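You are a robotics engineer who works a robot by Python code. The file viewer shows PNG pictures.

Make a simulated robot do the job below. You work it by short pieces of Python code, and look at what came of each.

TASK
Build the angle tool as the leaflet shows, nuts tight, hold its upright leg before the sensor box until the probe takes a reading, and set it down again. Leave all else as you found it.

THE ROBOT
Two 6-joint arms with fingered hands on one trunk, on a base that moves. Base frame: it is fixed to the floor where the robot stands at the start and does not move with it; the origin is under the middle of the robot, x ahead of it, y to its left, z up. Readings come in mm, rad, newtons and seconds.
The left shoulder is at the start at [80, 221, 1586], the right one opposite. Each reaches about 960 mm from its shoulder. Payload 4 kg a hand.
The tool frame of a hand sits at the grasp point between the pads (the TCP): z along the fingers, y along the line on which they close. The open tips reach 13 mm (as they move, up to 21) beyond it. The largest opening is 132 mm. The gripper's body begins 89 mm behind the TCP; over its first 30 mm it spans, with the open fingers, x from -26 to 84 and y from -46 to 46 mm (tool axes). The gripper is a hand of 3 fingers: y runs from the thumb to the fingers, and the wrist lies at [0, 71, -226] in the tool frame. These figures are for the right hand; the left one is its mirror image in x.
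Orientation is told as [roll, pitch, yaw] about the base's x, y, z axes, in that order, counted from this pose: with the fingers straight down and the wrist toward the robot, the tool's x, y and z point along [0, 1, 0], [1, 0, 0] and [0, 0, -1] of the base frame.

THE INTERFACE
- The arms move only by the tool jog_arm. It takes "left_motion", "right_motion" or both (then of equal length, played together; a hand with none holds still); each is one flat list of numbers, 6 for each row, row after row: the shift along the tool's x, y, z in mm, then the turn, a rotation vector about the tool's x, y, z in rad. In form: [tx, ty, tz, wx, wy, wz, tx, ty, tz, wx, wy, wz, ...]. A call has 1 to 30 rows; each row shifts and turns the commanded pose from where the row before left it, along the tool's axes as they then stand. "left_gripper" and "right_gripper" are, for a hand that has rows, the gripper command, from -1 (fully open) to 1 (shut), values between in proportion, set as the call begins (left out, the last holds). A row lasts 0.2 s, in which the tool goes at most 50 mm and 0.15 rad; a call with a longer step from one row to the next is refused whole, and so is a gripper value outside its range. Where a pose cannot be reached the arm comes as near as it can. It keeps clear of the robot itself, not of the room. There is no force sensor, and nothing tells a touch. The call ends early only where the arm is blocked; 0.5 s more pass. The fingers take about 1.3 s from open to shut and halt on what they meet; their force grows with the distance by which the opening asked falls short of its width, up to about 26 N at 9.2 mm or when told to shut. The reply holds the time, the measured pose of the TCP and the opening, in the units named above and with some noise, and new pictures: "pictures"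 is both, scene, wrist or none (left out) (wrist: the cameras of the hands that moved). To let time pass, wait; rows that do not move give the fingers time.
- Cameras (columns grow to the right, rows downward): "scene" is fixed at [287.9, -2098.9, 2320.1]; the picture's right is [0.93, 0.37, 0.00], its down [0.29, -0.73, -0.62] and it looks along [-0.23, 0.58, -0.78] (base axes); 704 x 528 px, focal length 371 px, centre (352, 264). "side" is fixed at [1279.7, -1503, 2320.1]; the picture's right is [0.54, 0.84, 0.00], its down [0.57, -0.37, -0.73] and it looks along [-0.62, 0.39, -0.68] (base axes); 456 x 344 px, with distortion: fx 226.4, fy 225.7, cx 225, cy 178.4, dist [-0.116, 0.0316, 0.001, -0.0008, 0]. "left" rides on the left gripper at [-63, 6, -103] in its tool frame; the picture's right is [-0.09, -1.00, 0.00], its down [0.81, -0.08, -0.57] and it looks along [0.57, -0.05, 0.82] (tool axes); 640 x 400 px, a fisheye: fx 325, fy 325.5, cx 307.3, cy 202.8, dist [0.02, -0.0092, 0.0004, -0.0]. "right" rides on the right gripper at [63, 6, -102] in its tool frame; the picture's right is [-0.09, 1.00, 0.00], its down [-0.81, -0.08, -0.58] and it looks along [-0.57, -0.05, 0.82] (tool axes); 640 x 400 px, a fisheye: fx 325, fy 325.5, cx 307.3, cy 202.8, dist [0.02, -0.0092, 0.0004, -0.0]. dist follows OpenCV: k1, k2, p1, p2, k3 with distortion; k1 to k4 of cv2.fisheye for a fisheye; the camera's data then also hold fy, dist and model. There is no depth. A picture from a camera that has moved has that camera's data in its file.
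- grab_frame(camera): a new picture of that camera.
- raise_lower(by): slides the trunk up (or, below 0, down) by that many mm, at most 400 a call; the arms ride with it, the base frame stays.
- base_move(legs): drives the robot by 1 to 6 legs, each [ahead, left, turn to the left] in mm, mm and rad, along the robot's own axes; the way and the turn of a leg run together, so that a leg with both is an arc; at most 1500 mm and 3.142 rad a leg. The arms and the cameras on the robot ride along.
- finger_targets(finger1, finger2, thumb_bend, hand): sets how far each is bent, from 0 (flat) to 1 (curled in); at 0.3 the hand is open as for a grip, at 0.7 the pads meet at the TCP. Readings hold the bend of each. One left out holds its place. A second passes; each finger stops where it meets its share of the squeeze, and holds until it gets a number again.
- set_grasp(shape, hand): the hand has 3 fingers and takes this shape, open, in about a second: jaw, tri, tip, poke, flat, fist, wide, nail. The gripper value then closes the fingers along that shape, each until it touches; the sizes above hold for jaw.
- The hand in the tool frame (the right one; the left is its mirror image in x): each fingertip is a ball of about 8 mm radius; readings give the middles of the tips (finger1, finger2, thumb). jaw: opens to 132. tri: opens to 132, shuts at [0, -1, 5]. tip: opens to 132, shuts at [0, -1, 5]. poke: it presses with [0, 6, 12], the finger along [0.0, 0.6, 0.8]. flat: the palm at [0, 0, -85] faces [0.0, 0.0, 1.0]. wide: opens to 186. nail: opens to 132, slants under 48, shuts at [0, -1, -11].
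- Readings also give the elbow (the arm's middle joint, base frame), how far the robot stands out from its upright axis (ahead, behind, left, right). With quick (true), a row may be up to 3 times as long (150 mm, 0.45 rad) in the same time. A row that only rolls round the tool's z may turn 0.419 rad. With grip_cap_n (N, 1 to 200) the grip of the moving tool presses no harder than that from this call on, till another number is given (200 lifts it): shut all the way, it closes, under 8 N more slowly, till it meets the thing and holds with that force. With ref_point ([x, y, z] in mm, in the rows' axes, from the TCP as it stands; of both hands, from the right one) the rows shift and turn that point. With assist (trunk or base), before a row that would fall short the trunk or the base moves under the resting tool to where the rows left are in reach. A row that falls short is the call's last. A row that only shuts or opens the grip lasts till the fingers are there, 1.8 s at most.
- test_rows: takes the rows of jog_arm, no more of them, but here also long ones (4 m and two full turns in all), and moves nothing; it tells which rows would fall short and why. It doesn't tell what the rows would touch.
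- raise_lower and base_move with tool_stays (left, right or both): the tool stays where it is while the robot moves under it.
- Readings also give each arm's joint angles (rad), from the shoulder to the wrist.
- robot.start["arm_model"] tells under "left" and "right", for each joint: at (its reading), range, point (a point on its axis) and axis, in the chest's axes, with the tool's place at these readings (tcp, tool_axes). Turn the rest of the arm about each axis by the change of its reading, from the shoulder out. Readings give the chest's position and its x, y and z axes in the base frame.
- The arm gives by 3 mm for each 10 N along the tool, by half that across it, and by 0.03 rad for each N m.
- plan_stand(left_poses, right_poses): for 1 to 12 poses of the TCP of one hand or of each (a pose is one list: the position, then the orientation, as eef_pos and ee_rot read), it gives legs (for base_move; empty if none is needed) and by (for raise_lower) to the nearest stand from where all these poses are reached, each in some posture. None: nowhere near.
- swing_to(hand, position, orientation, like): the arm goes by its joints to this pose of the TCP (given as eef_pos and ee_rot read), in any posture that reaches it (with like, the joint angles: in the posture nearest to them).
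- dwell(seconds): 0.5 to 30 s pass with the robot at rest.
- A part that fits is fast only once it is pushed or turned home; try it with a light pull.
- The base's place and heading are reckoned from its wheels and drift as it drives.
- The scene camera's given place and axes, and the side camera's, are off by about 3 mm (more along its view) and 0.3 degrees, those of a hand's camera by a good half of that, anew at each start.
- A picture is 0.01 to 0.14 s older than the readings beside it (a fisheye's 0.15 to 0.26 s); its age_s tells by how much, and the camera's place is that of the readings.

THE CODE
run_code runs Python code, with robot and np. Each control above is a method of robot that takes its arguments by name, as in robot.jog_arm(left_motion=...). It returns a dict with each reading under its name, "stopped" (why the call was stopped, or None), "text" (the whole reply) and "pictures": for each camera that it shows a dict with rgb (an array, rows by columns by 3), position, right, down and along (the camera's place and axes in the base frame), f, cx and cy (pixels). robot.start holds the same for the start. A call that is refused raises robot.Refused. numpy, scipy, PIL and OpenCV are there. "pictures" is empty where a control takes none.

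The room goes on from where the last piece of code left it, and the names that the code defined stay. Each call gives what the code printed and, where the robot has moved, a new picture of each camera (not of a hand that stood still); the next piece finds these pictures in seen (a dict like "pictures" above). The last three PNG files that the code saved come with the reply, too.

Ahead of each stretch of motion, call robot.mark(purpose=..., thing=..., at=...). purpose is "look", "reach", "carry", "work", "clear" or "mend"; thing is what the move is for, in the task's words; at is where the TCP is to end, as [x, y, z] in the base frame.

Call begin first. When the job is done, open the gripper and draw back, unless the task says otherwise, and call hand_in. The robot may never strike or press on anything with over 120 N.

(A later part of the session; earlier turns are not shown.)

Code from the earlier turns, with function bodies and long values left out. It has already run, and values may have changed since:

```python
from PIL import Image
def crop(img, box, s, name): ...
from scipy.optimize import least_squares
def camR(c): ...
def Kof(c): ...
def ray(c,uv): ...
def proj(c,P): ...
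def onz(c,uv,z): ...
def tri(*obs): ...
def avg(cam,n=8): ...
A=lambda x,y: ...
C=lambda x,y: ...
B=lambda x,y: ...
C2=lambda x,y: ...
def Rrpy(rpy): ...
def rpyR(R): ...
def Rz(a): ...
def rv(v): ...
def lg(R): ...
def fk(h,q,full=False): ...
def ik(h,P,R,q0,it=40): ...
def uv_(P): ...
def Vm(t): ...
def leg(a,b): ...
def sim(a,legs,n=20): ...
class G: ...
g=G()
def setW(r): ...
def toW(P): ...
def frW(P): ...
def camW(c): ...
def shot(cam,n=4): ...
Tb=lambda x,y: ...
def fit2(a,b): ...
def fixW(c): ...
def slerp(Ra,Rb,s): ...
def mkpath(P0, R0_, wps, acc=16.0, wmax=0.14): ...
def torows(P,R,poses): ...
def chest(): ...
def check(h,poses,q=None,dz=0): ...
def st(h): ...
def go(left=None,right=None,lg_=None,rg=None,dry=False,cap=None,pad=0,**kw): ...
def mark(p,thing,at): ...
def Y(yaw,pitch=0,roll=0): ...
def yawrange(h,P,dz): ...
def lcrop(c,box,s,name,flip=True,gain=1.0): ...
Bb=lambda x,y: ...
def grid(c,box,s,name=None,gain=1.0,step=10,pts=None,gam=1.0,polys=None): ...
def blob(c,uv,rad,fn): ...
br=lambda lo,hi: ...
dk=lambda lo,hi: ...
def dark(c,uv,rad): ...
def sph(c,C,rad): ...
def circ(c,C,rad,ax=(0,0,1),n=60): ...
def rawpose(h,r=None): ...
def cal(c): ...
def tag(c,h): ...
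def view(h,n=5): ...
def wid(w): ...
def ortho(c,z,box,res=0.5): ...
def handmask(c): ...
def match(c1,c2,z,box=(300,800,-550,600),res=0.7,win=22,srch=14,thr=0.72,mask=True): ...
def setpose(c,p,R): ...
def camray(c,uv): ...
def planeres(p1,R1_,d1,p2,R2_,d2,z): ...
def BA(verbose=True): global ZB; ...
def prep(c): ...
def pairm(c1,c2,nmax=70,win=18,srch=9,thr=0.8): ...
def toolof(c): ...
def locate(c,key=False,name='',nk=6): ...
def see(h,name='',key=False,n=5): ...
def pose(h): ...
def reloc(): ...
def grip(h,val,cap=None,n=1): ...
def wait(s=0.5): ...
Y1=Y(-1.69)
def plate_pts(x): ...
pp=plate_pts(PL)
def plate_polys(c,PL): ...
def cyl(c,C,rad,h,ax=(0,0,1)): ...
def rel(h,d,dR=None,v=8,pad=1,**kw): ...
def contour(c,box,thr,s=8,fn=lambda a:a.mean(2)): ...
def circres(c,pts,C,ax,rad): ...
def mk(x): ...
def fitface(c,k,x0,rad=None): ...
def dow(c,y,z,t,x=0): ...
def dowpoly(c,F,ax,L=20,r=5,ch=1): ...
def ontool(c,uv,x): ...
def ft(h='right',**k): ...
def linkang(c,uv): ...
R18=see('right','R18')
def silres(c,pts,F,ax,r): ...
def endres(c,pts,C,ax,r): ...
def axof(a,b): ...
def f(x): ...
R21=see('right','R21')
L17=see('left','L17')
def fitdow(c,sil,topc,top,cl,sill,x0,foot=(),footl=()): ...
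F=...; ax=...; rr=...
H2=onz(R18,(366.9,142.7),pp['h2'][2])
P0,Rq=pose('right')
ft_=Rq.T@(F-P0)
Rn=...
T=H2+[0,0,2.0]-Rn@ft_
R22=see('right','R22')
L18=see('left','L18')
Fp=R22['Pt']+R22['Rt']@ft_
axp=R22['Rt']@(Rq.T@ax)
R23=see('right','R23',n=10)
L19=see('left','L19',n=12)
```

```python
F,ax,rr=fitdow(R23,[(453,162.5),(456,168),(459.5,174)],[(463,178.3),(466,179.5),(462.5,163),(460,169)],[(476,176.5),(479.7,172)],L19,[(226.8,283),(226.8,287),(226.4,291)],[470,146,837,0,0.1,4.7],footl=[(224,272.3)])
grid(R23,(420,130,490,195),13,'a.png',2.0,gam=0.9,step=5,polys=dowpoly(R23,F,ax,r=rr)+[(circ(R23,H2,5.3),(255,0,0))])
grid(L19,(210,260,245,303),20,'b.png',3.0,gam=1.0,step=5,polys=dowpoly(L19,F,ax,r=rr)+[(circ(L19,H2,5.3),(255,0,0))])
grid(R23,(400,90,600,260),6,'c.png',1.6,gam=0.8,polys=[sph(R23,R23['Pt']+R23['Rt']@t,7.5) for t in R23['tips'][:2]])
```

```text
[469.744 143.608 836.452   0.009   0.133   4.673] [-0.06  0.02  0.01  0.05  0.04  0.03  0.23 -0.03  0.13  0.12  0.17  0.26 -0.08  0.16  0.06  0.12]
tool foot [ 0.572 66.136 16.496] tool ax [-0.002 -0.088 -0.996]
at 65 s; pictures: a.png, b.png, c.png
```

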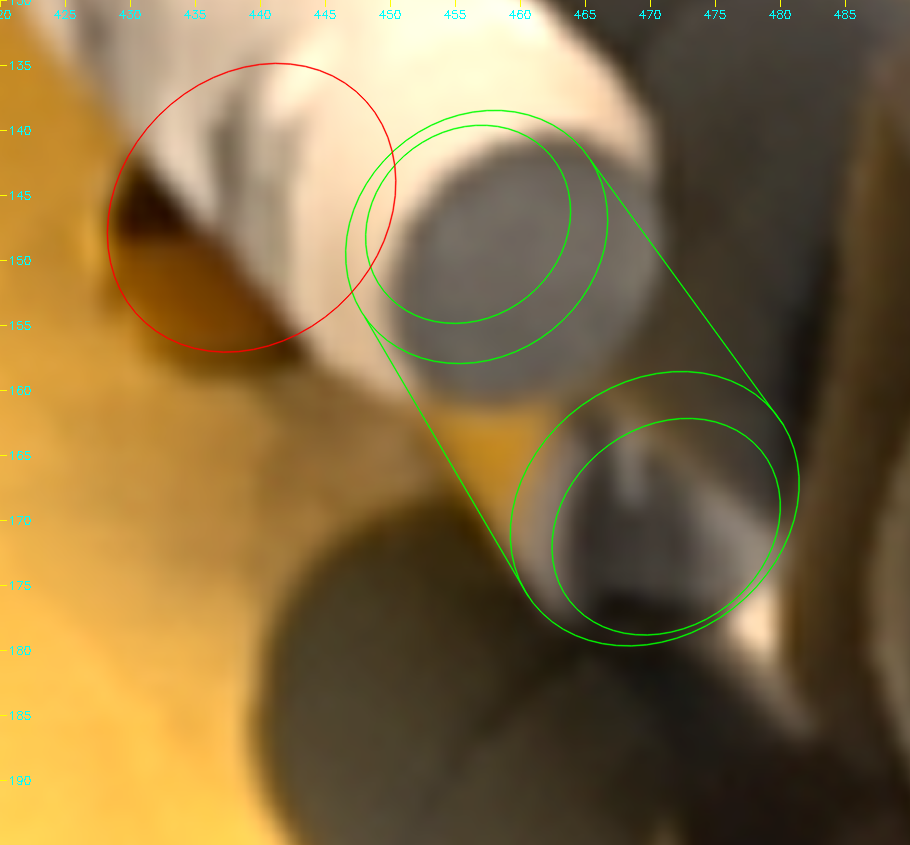

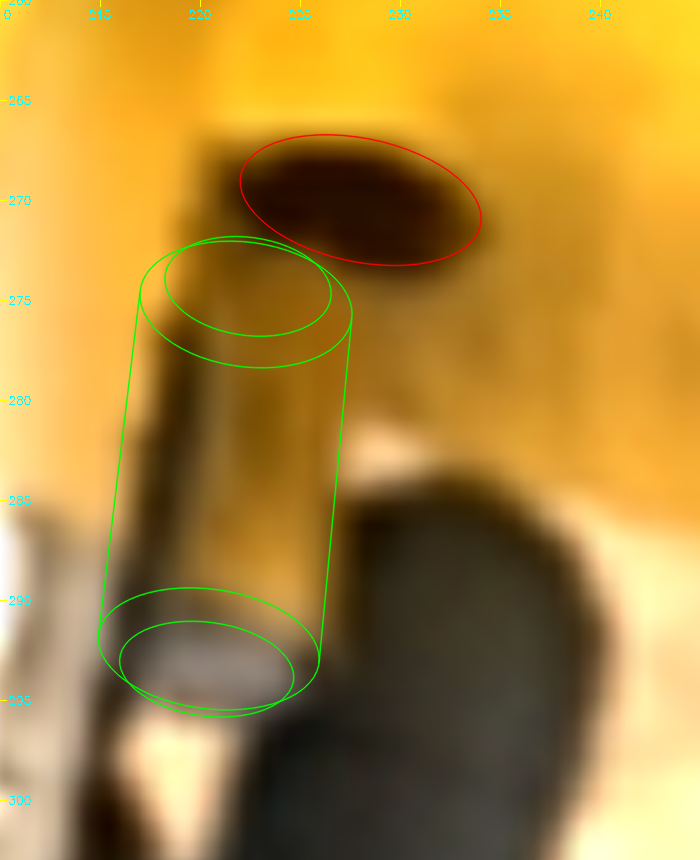

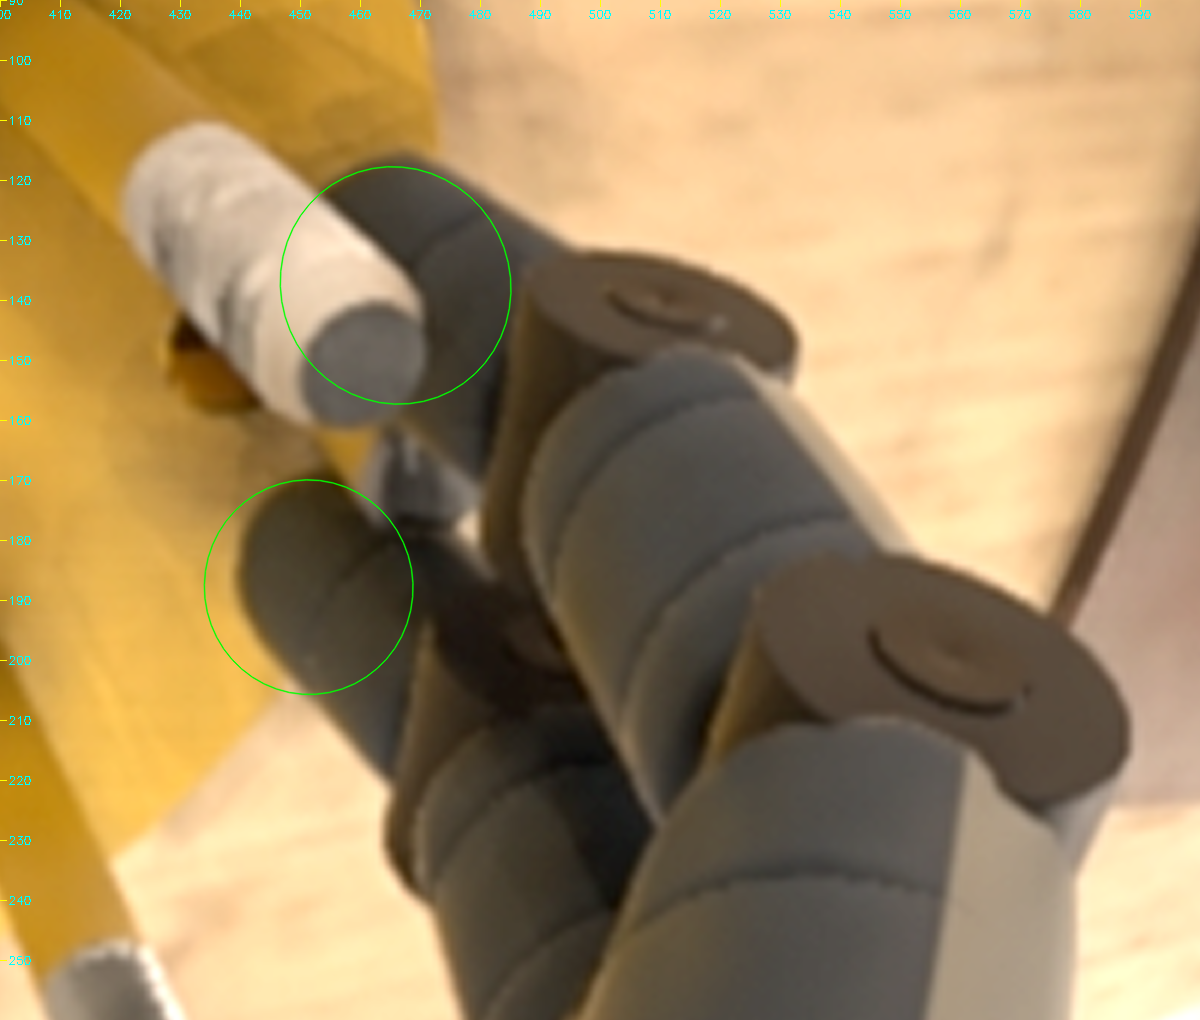

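```python
ims=[]
for i in range(3):
    wait(0.5+0.07*i); print(g.r['time'],g.r['right_fingertips'],g.r['right_bend'])
    c=view('right',2); ims.append(grid(c,(420,110,540,220),4.5,None,1.6,gam=0.8))
Image.fromarray(np.hstack(ims)).save('a.png')
```

```text
65.1 [[11.3, 61.9, 3.1], [-11.6, 59.1, 6.0], [0.0, -78.2, 3.2]] [0.37, 0.39, 0.26]
65.8 [[11.9, 63.9, 3.1], [-11.8, 62.6, 5.3], [0.0, -78.2, 3.2]] [0.37, 0.37, 0.26]
66.4 [[11.7, 62.0, 4.1], [-12.1, 59.6, 6.7], [0.0, -78.2, 3.2]] [0.38, 0.39, 0.26]
at 66 s; pictures: scene, side, a.png
```

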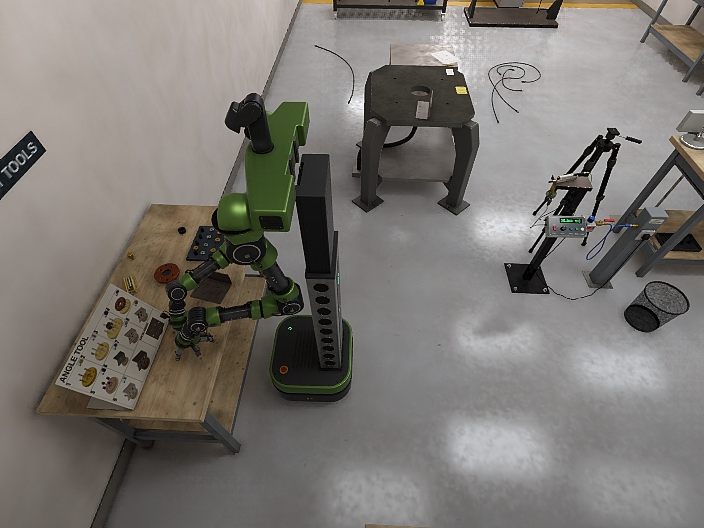

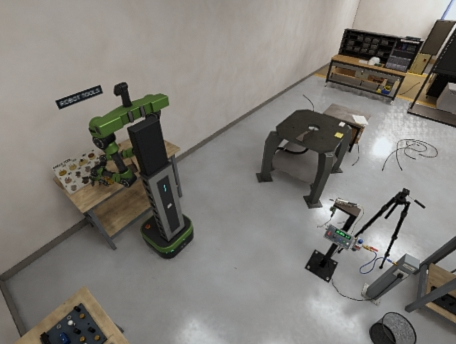

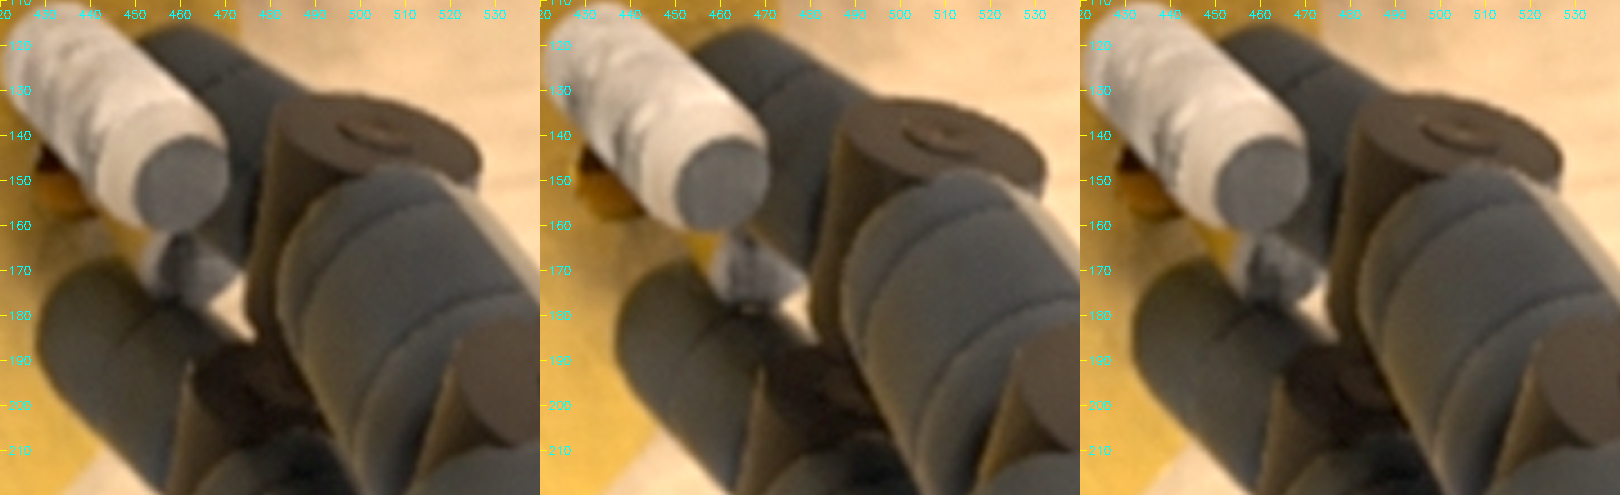

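```python
P0,Rq=pose('right'); ft_=np.array([0.5,64.5,17.0]); Rn=Y(-1.683)@rv([0.06,0,0]); print(Rn@[0,-0.06,-1])
T=H2+[0,0,2.5]-Rn@ft_; print(T-P0)
go(right=[(T,Rn,5)],pad=3,cap=24); print(g.r['right_fingertips'],g.r['right_shape'])
wait(0.6); print(g.r['right_fingertips'])
R24=see('right','R24',n=10); L20=see('left','L20',n=12)
Fp=R24['Pt']+R24['Rt']@ft_; axp=R24['Rt']@np.array([0,-0.06,-1]); print(Fp,axp,H2)
grid(R24,(420,125,495,195),14,'a.png',2.2,gam=0.9,step=5,polys=[(circ(R24,H2,5.3),(255,0,0))])
grid(L20,(210,260,245,303),24,'b.png',3.0,gam=1.0,step=5,polys=[(circ(L20,H2,5.3),(255,0,0))])
```

```text
[-0.    -0.     1.002]
[1.612 2.85  7.603]
right t 68.0 P [478.1 213.3 858.4] rpy [-0.004  0.058 -1.689] w 129.7 stopped None {"right joints allow a turn about the tool's z of": [0.524, -1.222]}
[[12.5, 66.3, 1.3], [-12.5, 67.7, 2.8], [0.0, -78.2, 3.2]] fingers
[[12.1, 61.9, 3.3], [-12.3, 60.7, 5.1], [0.0, -78.2, 3.2]]
loc R24 357 rms 0.28 Pt [477.76 212.73 857.95] d [ 0.1 -1.8 -0.8] rpy [-0.003  0.058 -1.689]
loc L20 362 rms 0.21 Pt [411.78 306.73 889.74] d [-0.92  0.93  0.46] rpy [ 0.196 -0.002 -2.452]
[470.742 149.706 837.269] [0.003 0.002 1.002] [470.663 150.749 834.465]
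at 69 s; pictures: scene, right, side, a.png, b.png
```

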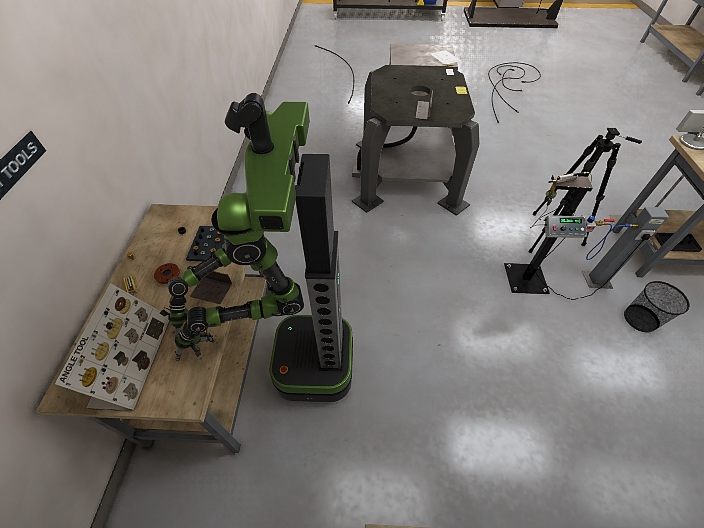

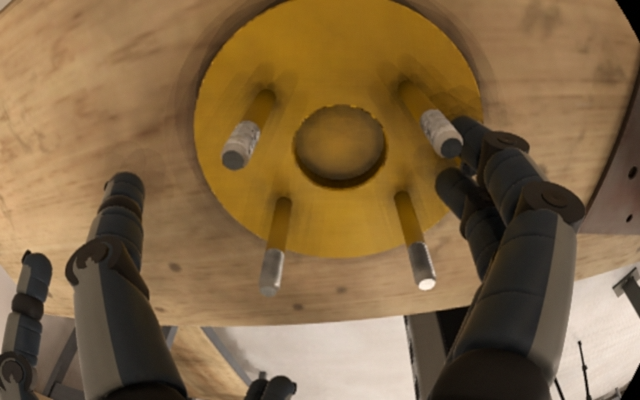

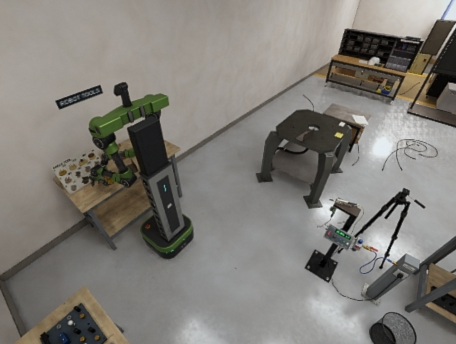

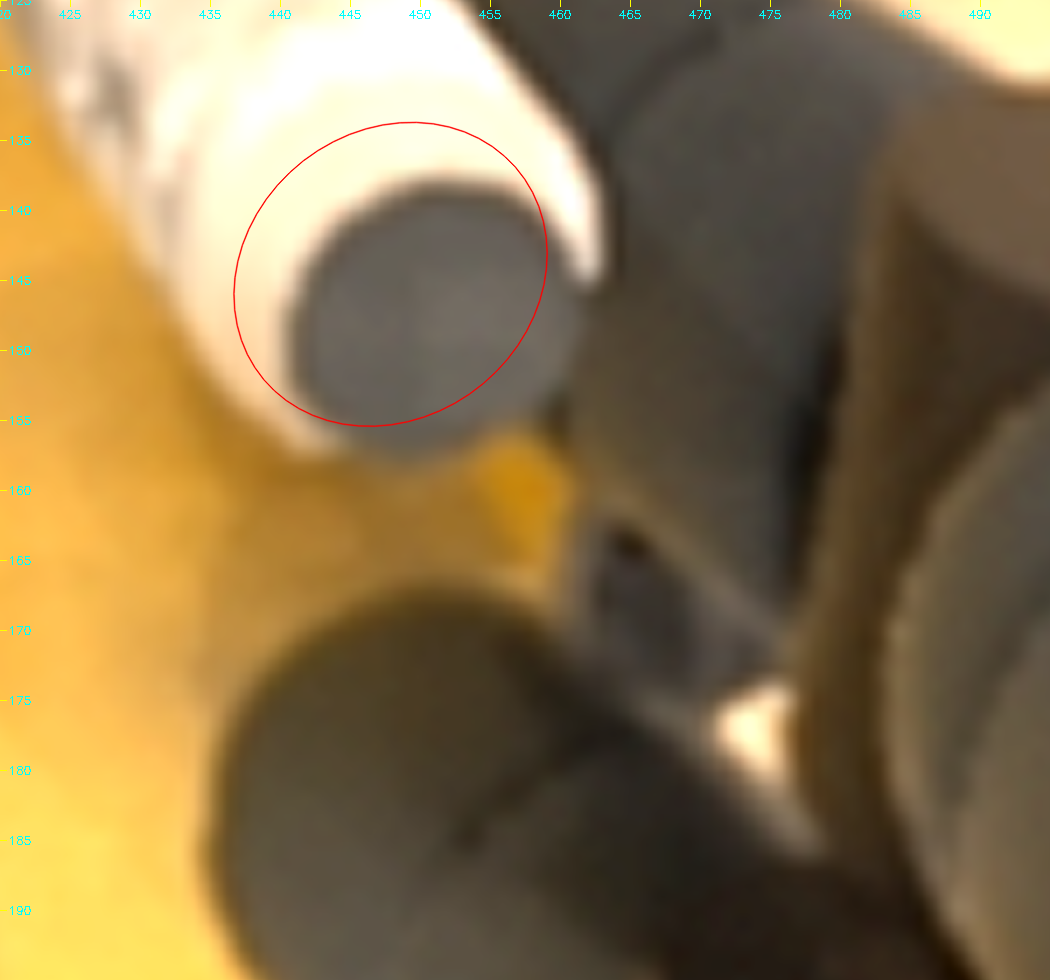

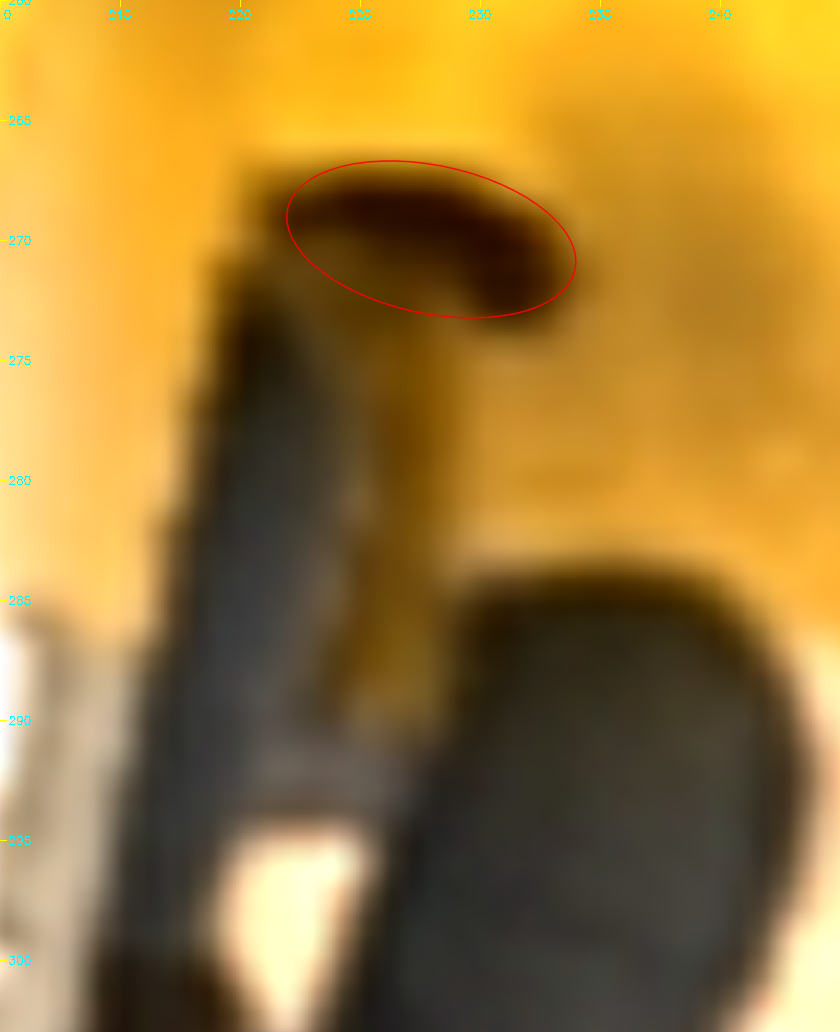

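```python
P0,Rq=pose('right')
go(right=[(P0+[0.2,1.5,3],Rq,4)],pad=2,rg=wid(111)); print(g.r['right_fingertips'],g.r['right_shape'])
R25=see('right','R25',n=10); L21=see('left','L21',n=12)
grid(R25,(420,125,495,195),14,'a.png',2.2,gam=0.9,step=5,polys=[(circ(R25,H2,5.3),(255,0,0))])
grid(L21,(210,260,245,303),24,'b.png',3.0,gam=1.0,step=5,polys=[(circ(L21,H2,5.3),(255,0,0))])
```

```text
right t 70.5 P [478.5 215.2 860.7] rpy [-0.005  0.056 -1.688] w 110.1 stopped None {"right joints allow a turn about the tool's z of": [0.524, -1.222]}
[[11.3, 57.0, 6.6], [-12.0, 56.7, 6.9], [-0.4, -60.3, 5.5]] nail
loc R25 363 rms 0.28 Pt [478.67 214.54 860.09] d [ 1.1  -1.08 -0.82] rpy [-0.003  0.058 -1.689]
loc L21 365 rms 0.21 Pt [411.76 306.74 889.73] d [-0.9   1.04  0.45] rpy [ 0.196 -0.002 -2.452]
at 71 s; pictures: scene, right, side, a.png, b.png
```

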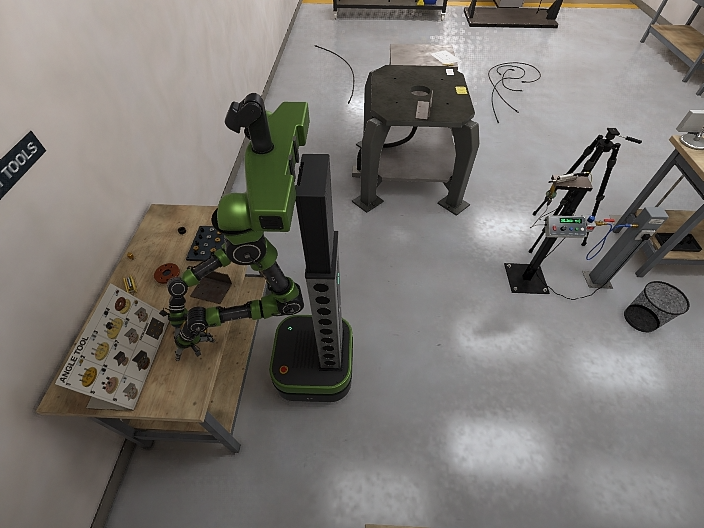

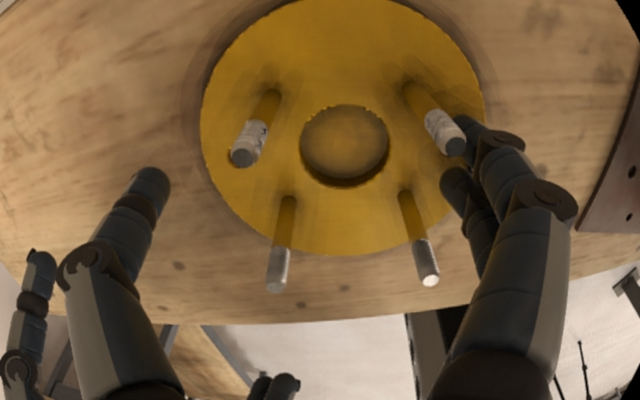

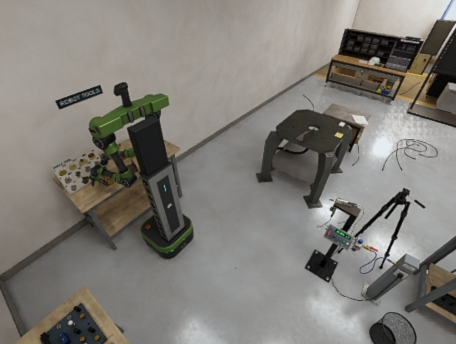

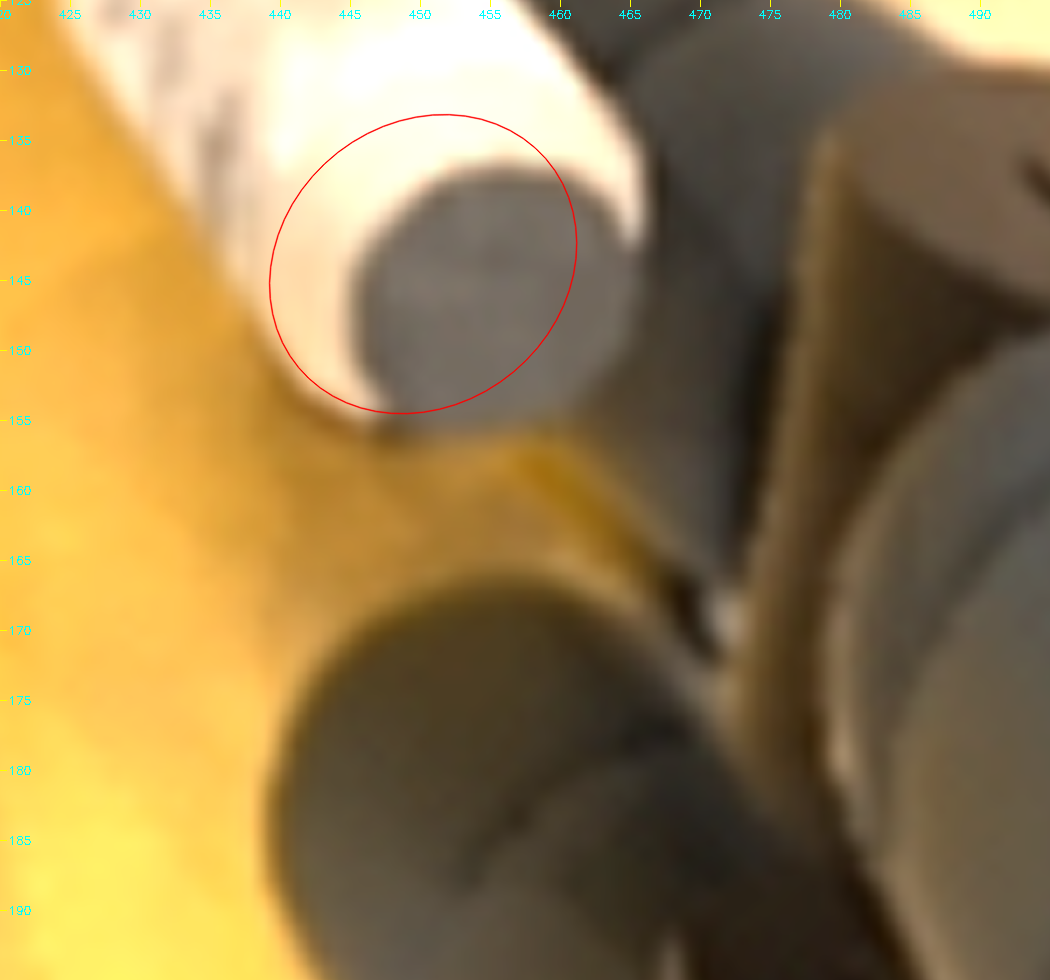

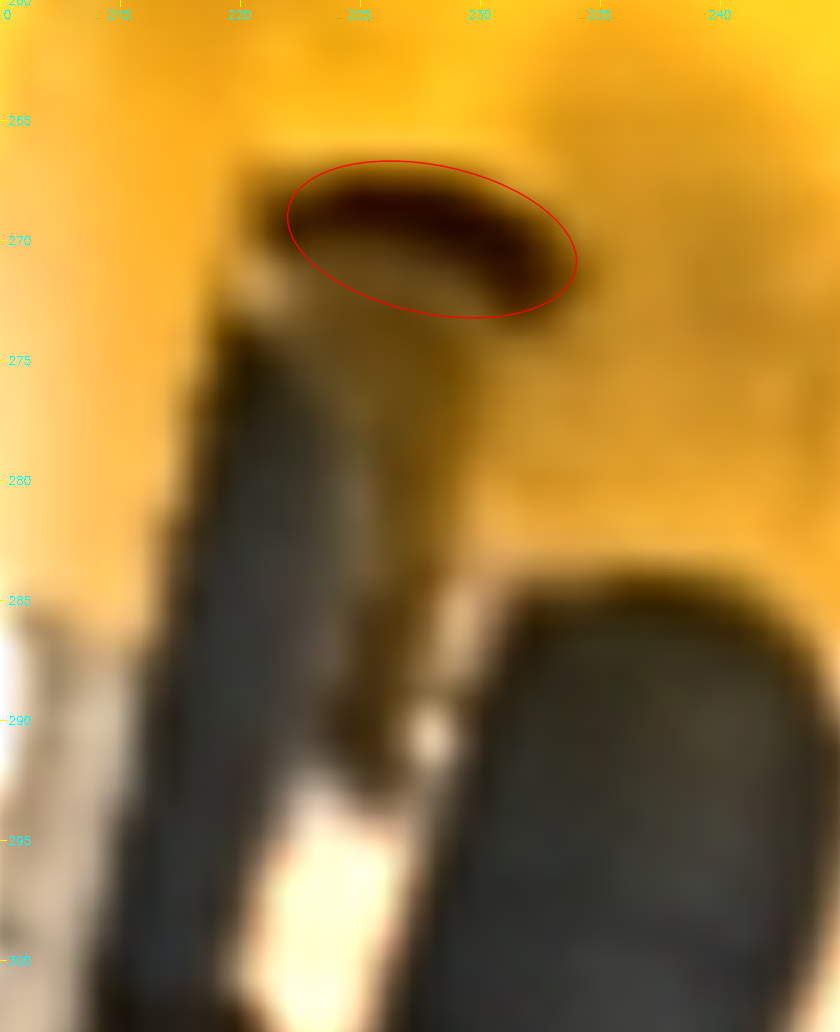

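```python
wait(); print(g.r['right_fingertips'])
R26=see('right','R26',n=8); L22=see('left','L22',n=10)
grid(R26,(400,100,530,220),8,'a.png',1.8,gam=0.9,step=10,polys=[(circ(R26,H2,5.3),(255,0,0))])
grid(L22,(195,250,265,315),14,'b.png',2.6,gam=1.0,step=5,polys=[(circ(L22,H2,5.3),(255,0,0))])
grid(L22,(100,160,400,400),4,'c.png',1.6,gam=1.0,step=20)
```

```text
[[11.9, 63.9, 5.1], [-12.3, 63.3, 6.6], [0.4, -64.8, 4.6]]
loc R26 364 rms 0.28 Pt [478.63 214.51 860.06] d [ 1.09 -1.   -0.75] rpy [-0.003  0.058 -1.689]
loc L22 363 rms 0.20 Pt [411.76 306.74 889.74] d [-0.93  0.94  0.46] rpy [ 0.196 -0.002 -2.452]
at 71 s; pictures: scene, side, a.png, b.png, c.png
```

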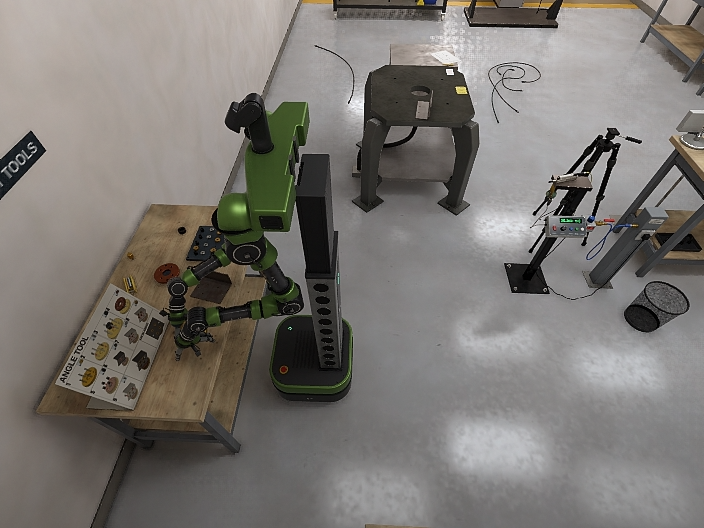

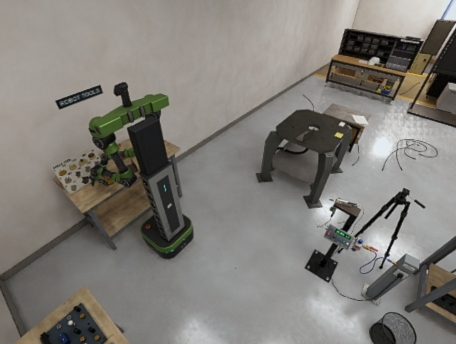

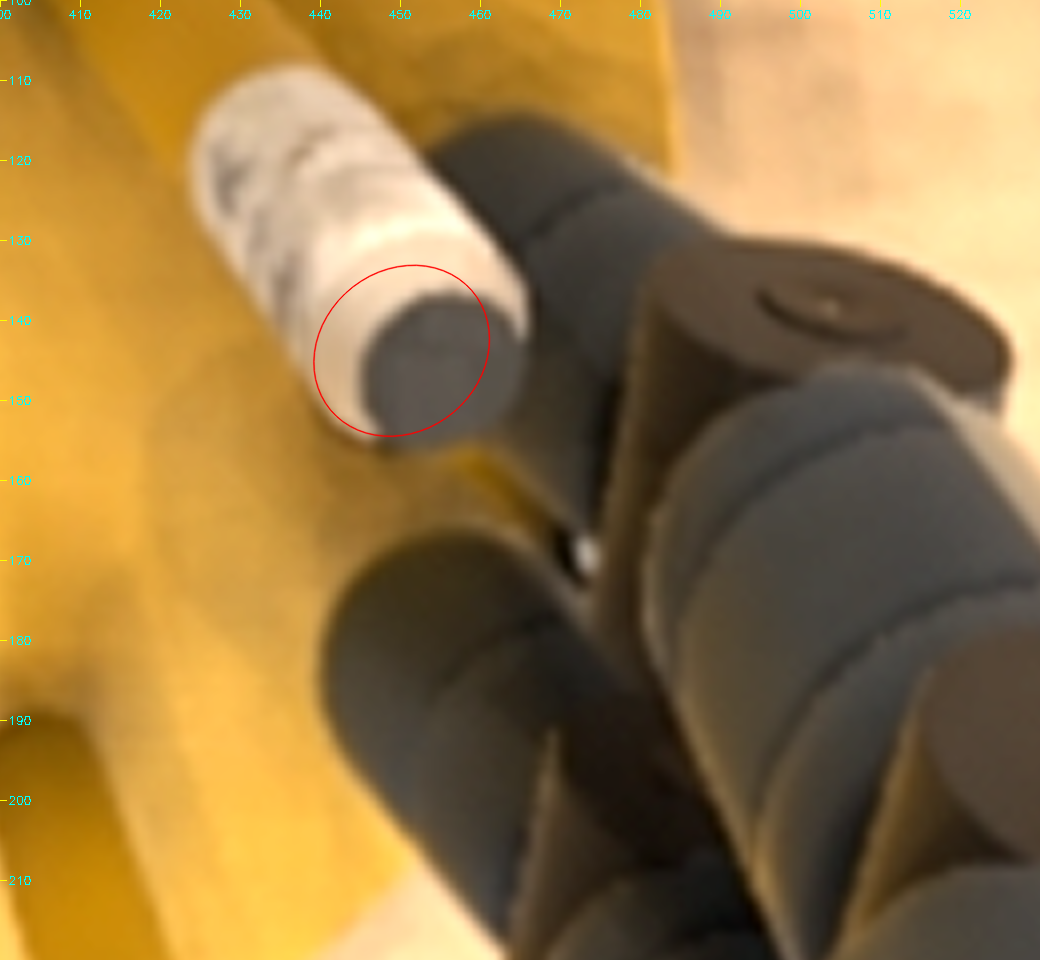

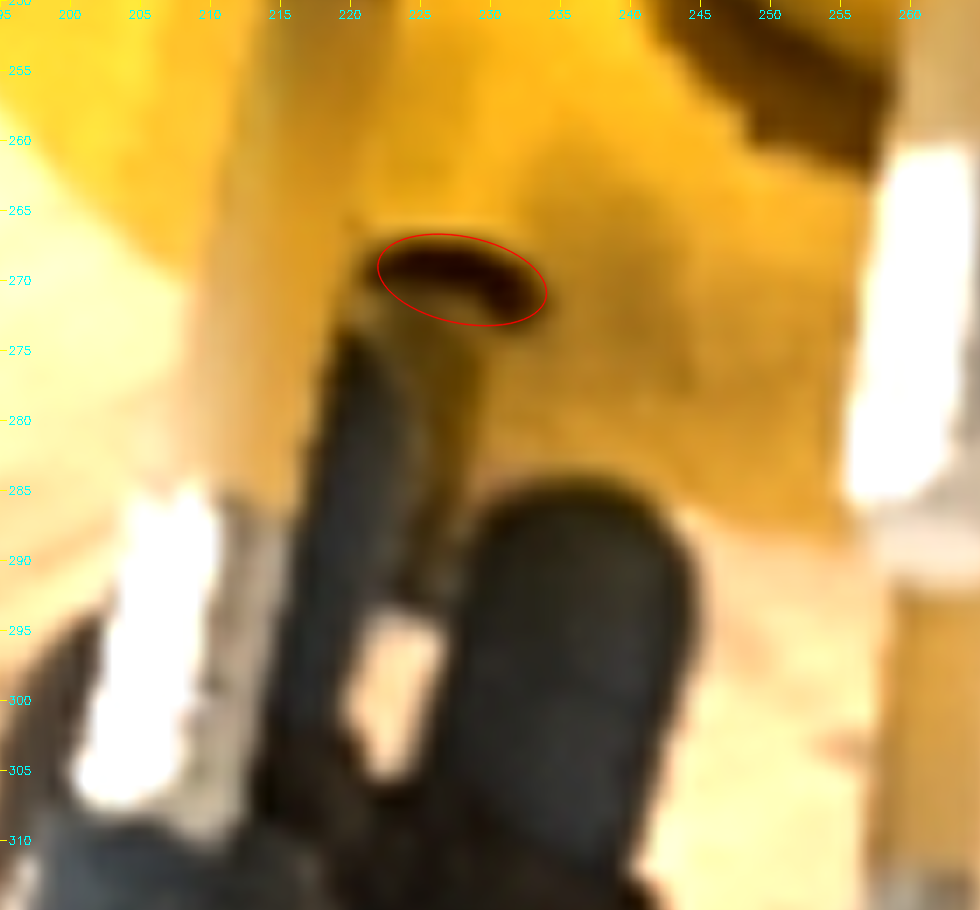

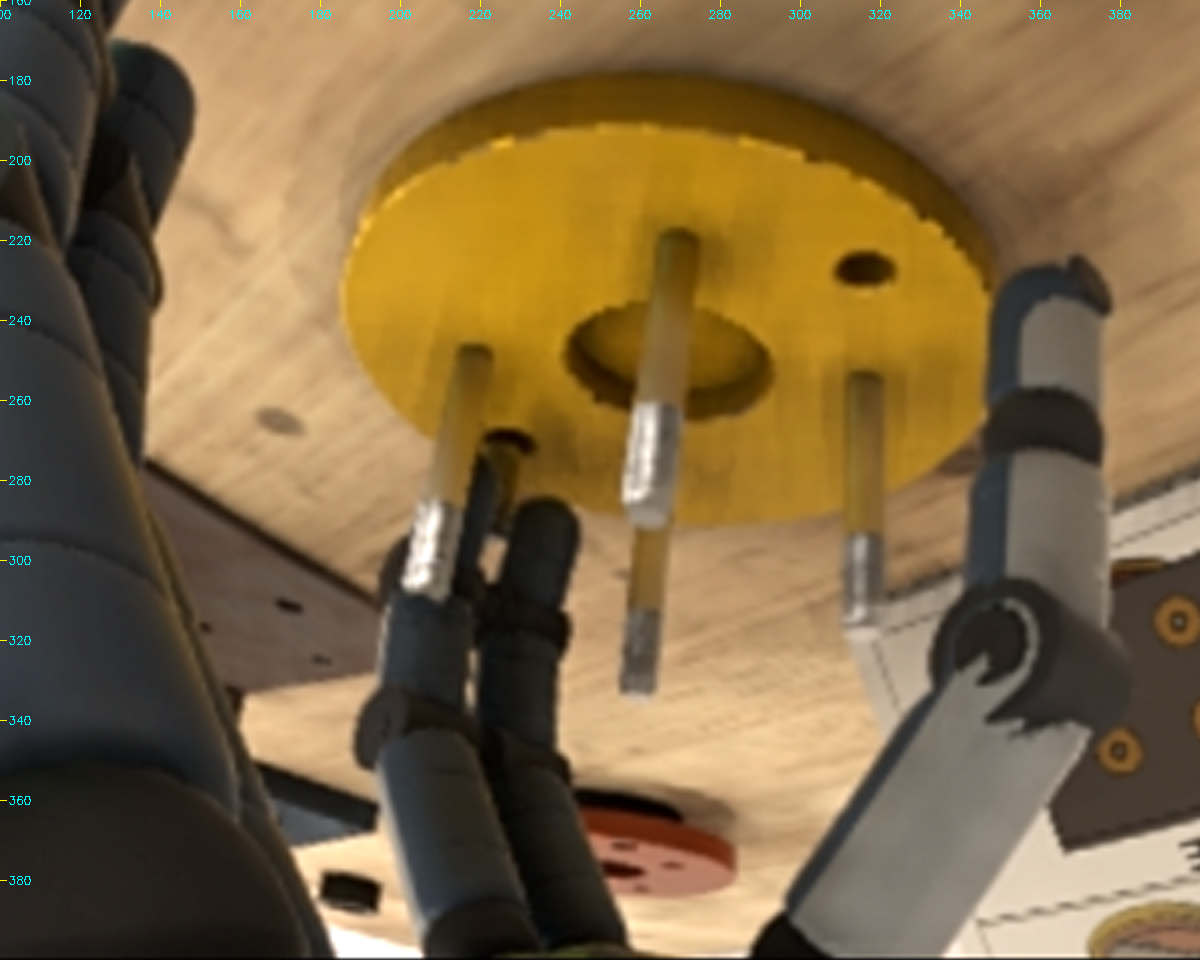

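```python
zp=pp['h2'][2]; up=np.array([0,0,1.])
def f(x):
    F=np.array([x[0],x[1],zp]); return np.r_[silres(R26,[(457,158.5),(462,163),(468,168.5)],F,up,4.7)*0.5,silres(L22,[(230,276),(228.6,283)],F,up,4.7),endres(L22,[(226,270.2)],F,up,3.9),endres(L22,[(223,294.3)],F+x[2]*up,up,4.2)]
s=least_squares(f,[470,146,19]); print(s.x,s.fun,H2); F=np.array([*s.x[:2],zp])
print('in tool',R26['Rt'].T@(F+[0,0,15]-R26['Pt']))
P0,Rq=pose('right')
mark('mend','dowel 1',P0+[0.8,7,20])
go(right=[(P0+[0.7,6,2],Rq,5,3),(P0+[0.8,7,22],Y1,10)],pad=1); print(g.r['right_fingertips'])
R27=see('right','R27',n=8); L23=see('left','L23',n=10)
grid(R27,(400,80,500,180),10,'a.png',1.5,gam=0.9,step=10,polys=[(circ(R27,H2,5.3),(255,0,0))]+dowpoly(R27,F,up,L=s.x[2],r=4.7))
grid(L23,(205,255,255,305),18,'b.png',2.4,gam=1.0,step=5,polys=[(circ(L23,H2,5.3),(255,0,0))]+dowpoly(L23,F,up,L=s.x[2],r=4.7))
```

```text
[470.92  145.842  19.825] [ 0.432  0.088 -0.299  0.077 -0.038  0.215  0.019] [470.663 150.749 834.465]
in tool [ 0.451 69.593  6.558]
right t 72.8 P [478.6 222.4 882.4] rpy [ 0.003  0.004 -1.69 ] w 113.4 stopped None {"right joints allow a turn about the tool's z of": [0.524, -1.222]}
[[11.9, 63.9, 5.1], [-12.3, 63.3, 6.6], [0.4, -64.8, 4.6]]
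loc R27 344 rms 0.31 Pt [478.62 221.61 881.01] d [ 0.26 -1.36 -1.93] rpy [ 0.004  0.006 -1.689]
loc L23 363 rms 0.21 Pt [411.76 306.78 889.72] d [-1.    1.1   0.44] rpy [ 0.196 -0.002 -2.452]
at 73 s; pictures: scene, right, side, a.png, b.png
```

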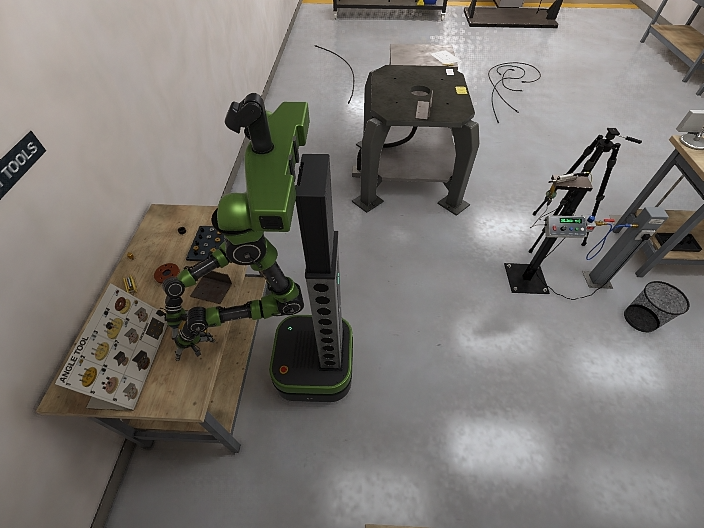

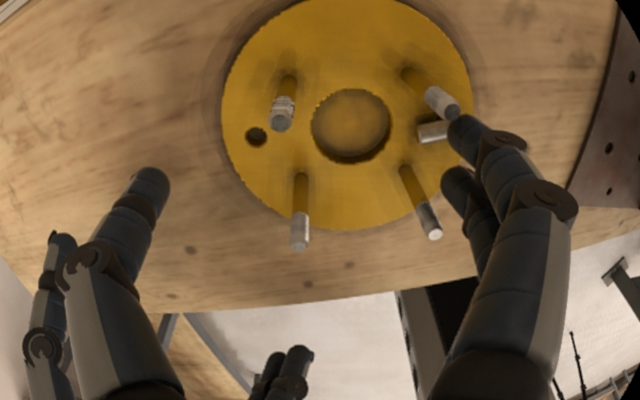

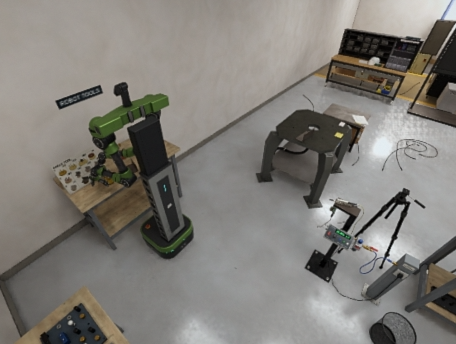

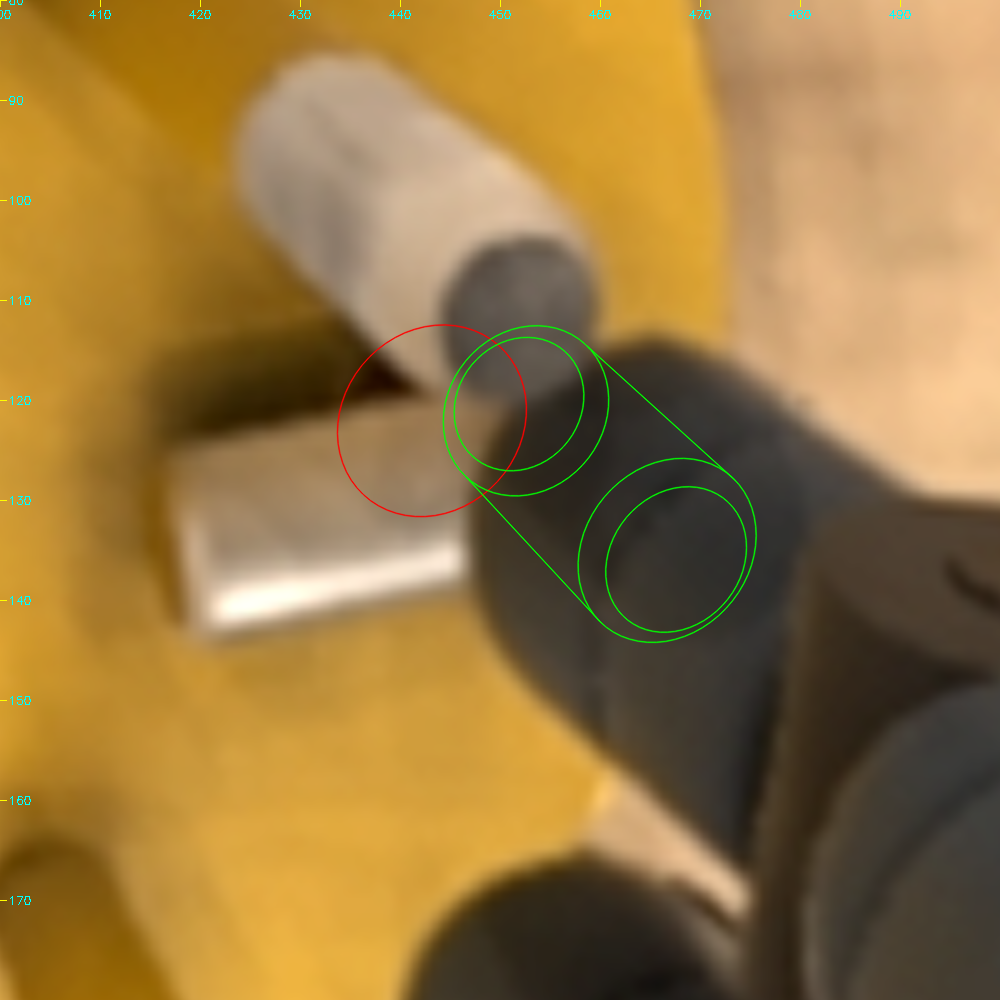

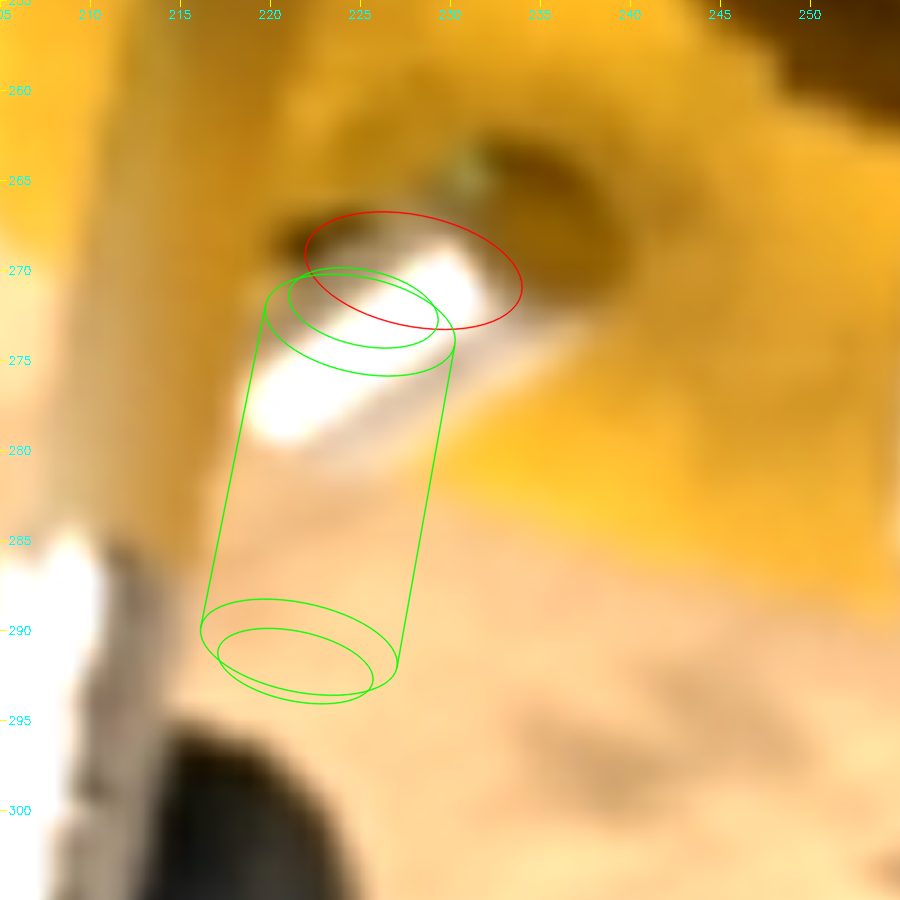

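```python
PC=pp['c'].copy(); er=(H2-PC); er[2]=0; er/=np.linalg.norm(er); et=np.array([-er[1],er[0],0]); print(er,et)
YAW2=np.arctan2(er[1],er[0]); print(YAW2)
T=PC+50*er; T[2]=883
mark('mend','dowel 1',T)
go(right=[(T,Y(YAW2),25)])
g.r=robot.set_grasp(shape='wide',hand='right'); print(g.r['right_fingertips'],g.r['right_bend'],g.r['right_grip_width'])
wait()
R28=see('right','R28',True,n=8); L24=see('left','L24',n=8)
grid(R28,(270,95,350,155),14,'a.png',1.3,gam=0.9,step=5,polys=[(circ(R28,H2,5.3),(255,0,0))])
grid(R28,(440,90,600,250),6,'b.png',1.6,gam=0.8,step=10)
```

```text
[-0.107 -0.994  0.   ] [ 0.994 -0.107  0.   ]
-1.6779803344695459
right t 74.2 P [470.7 149.7 884.5] rpy [-0.005 -0.004 -1.68 ] w 113.4 stopped None {"right joints allow a turn about the tool's z of": [0.524, -5.411]}
[[12.6, 101.5, -12.1], [-11.6, 99.7, -11.8], [-0.3, -102.1, -14.5]] [0.02, 0.05, 0.14] 185.2
loc R28 416 rms 0.27 Pt [470.42 149.61 883.47] d [ 0.06 -0.54 -1.08] rpy [-0.005 -0.005 -1.681]
loc L24 374 rms 0.20 Pt [411.76 306.61 889.77] d [-0.97  1.01  0.5 ] rpy [ 0.196 -0.002 -2.452]
at 76 s; pictures: scene, right, side, a.png, b.png
```

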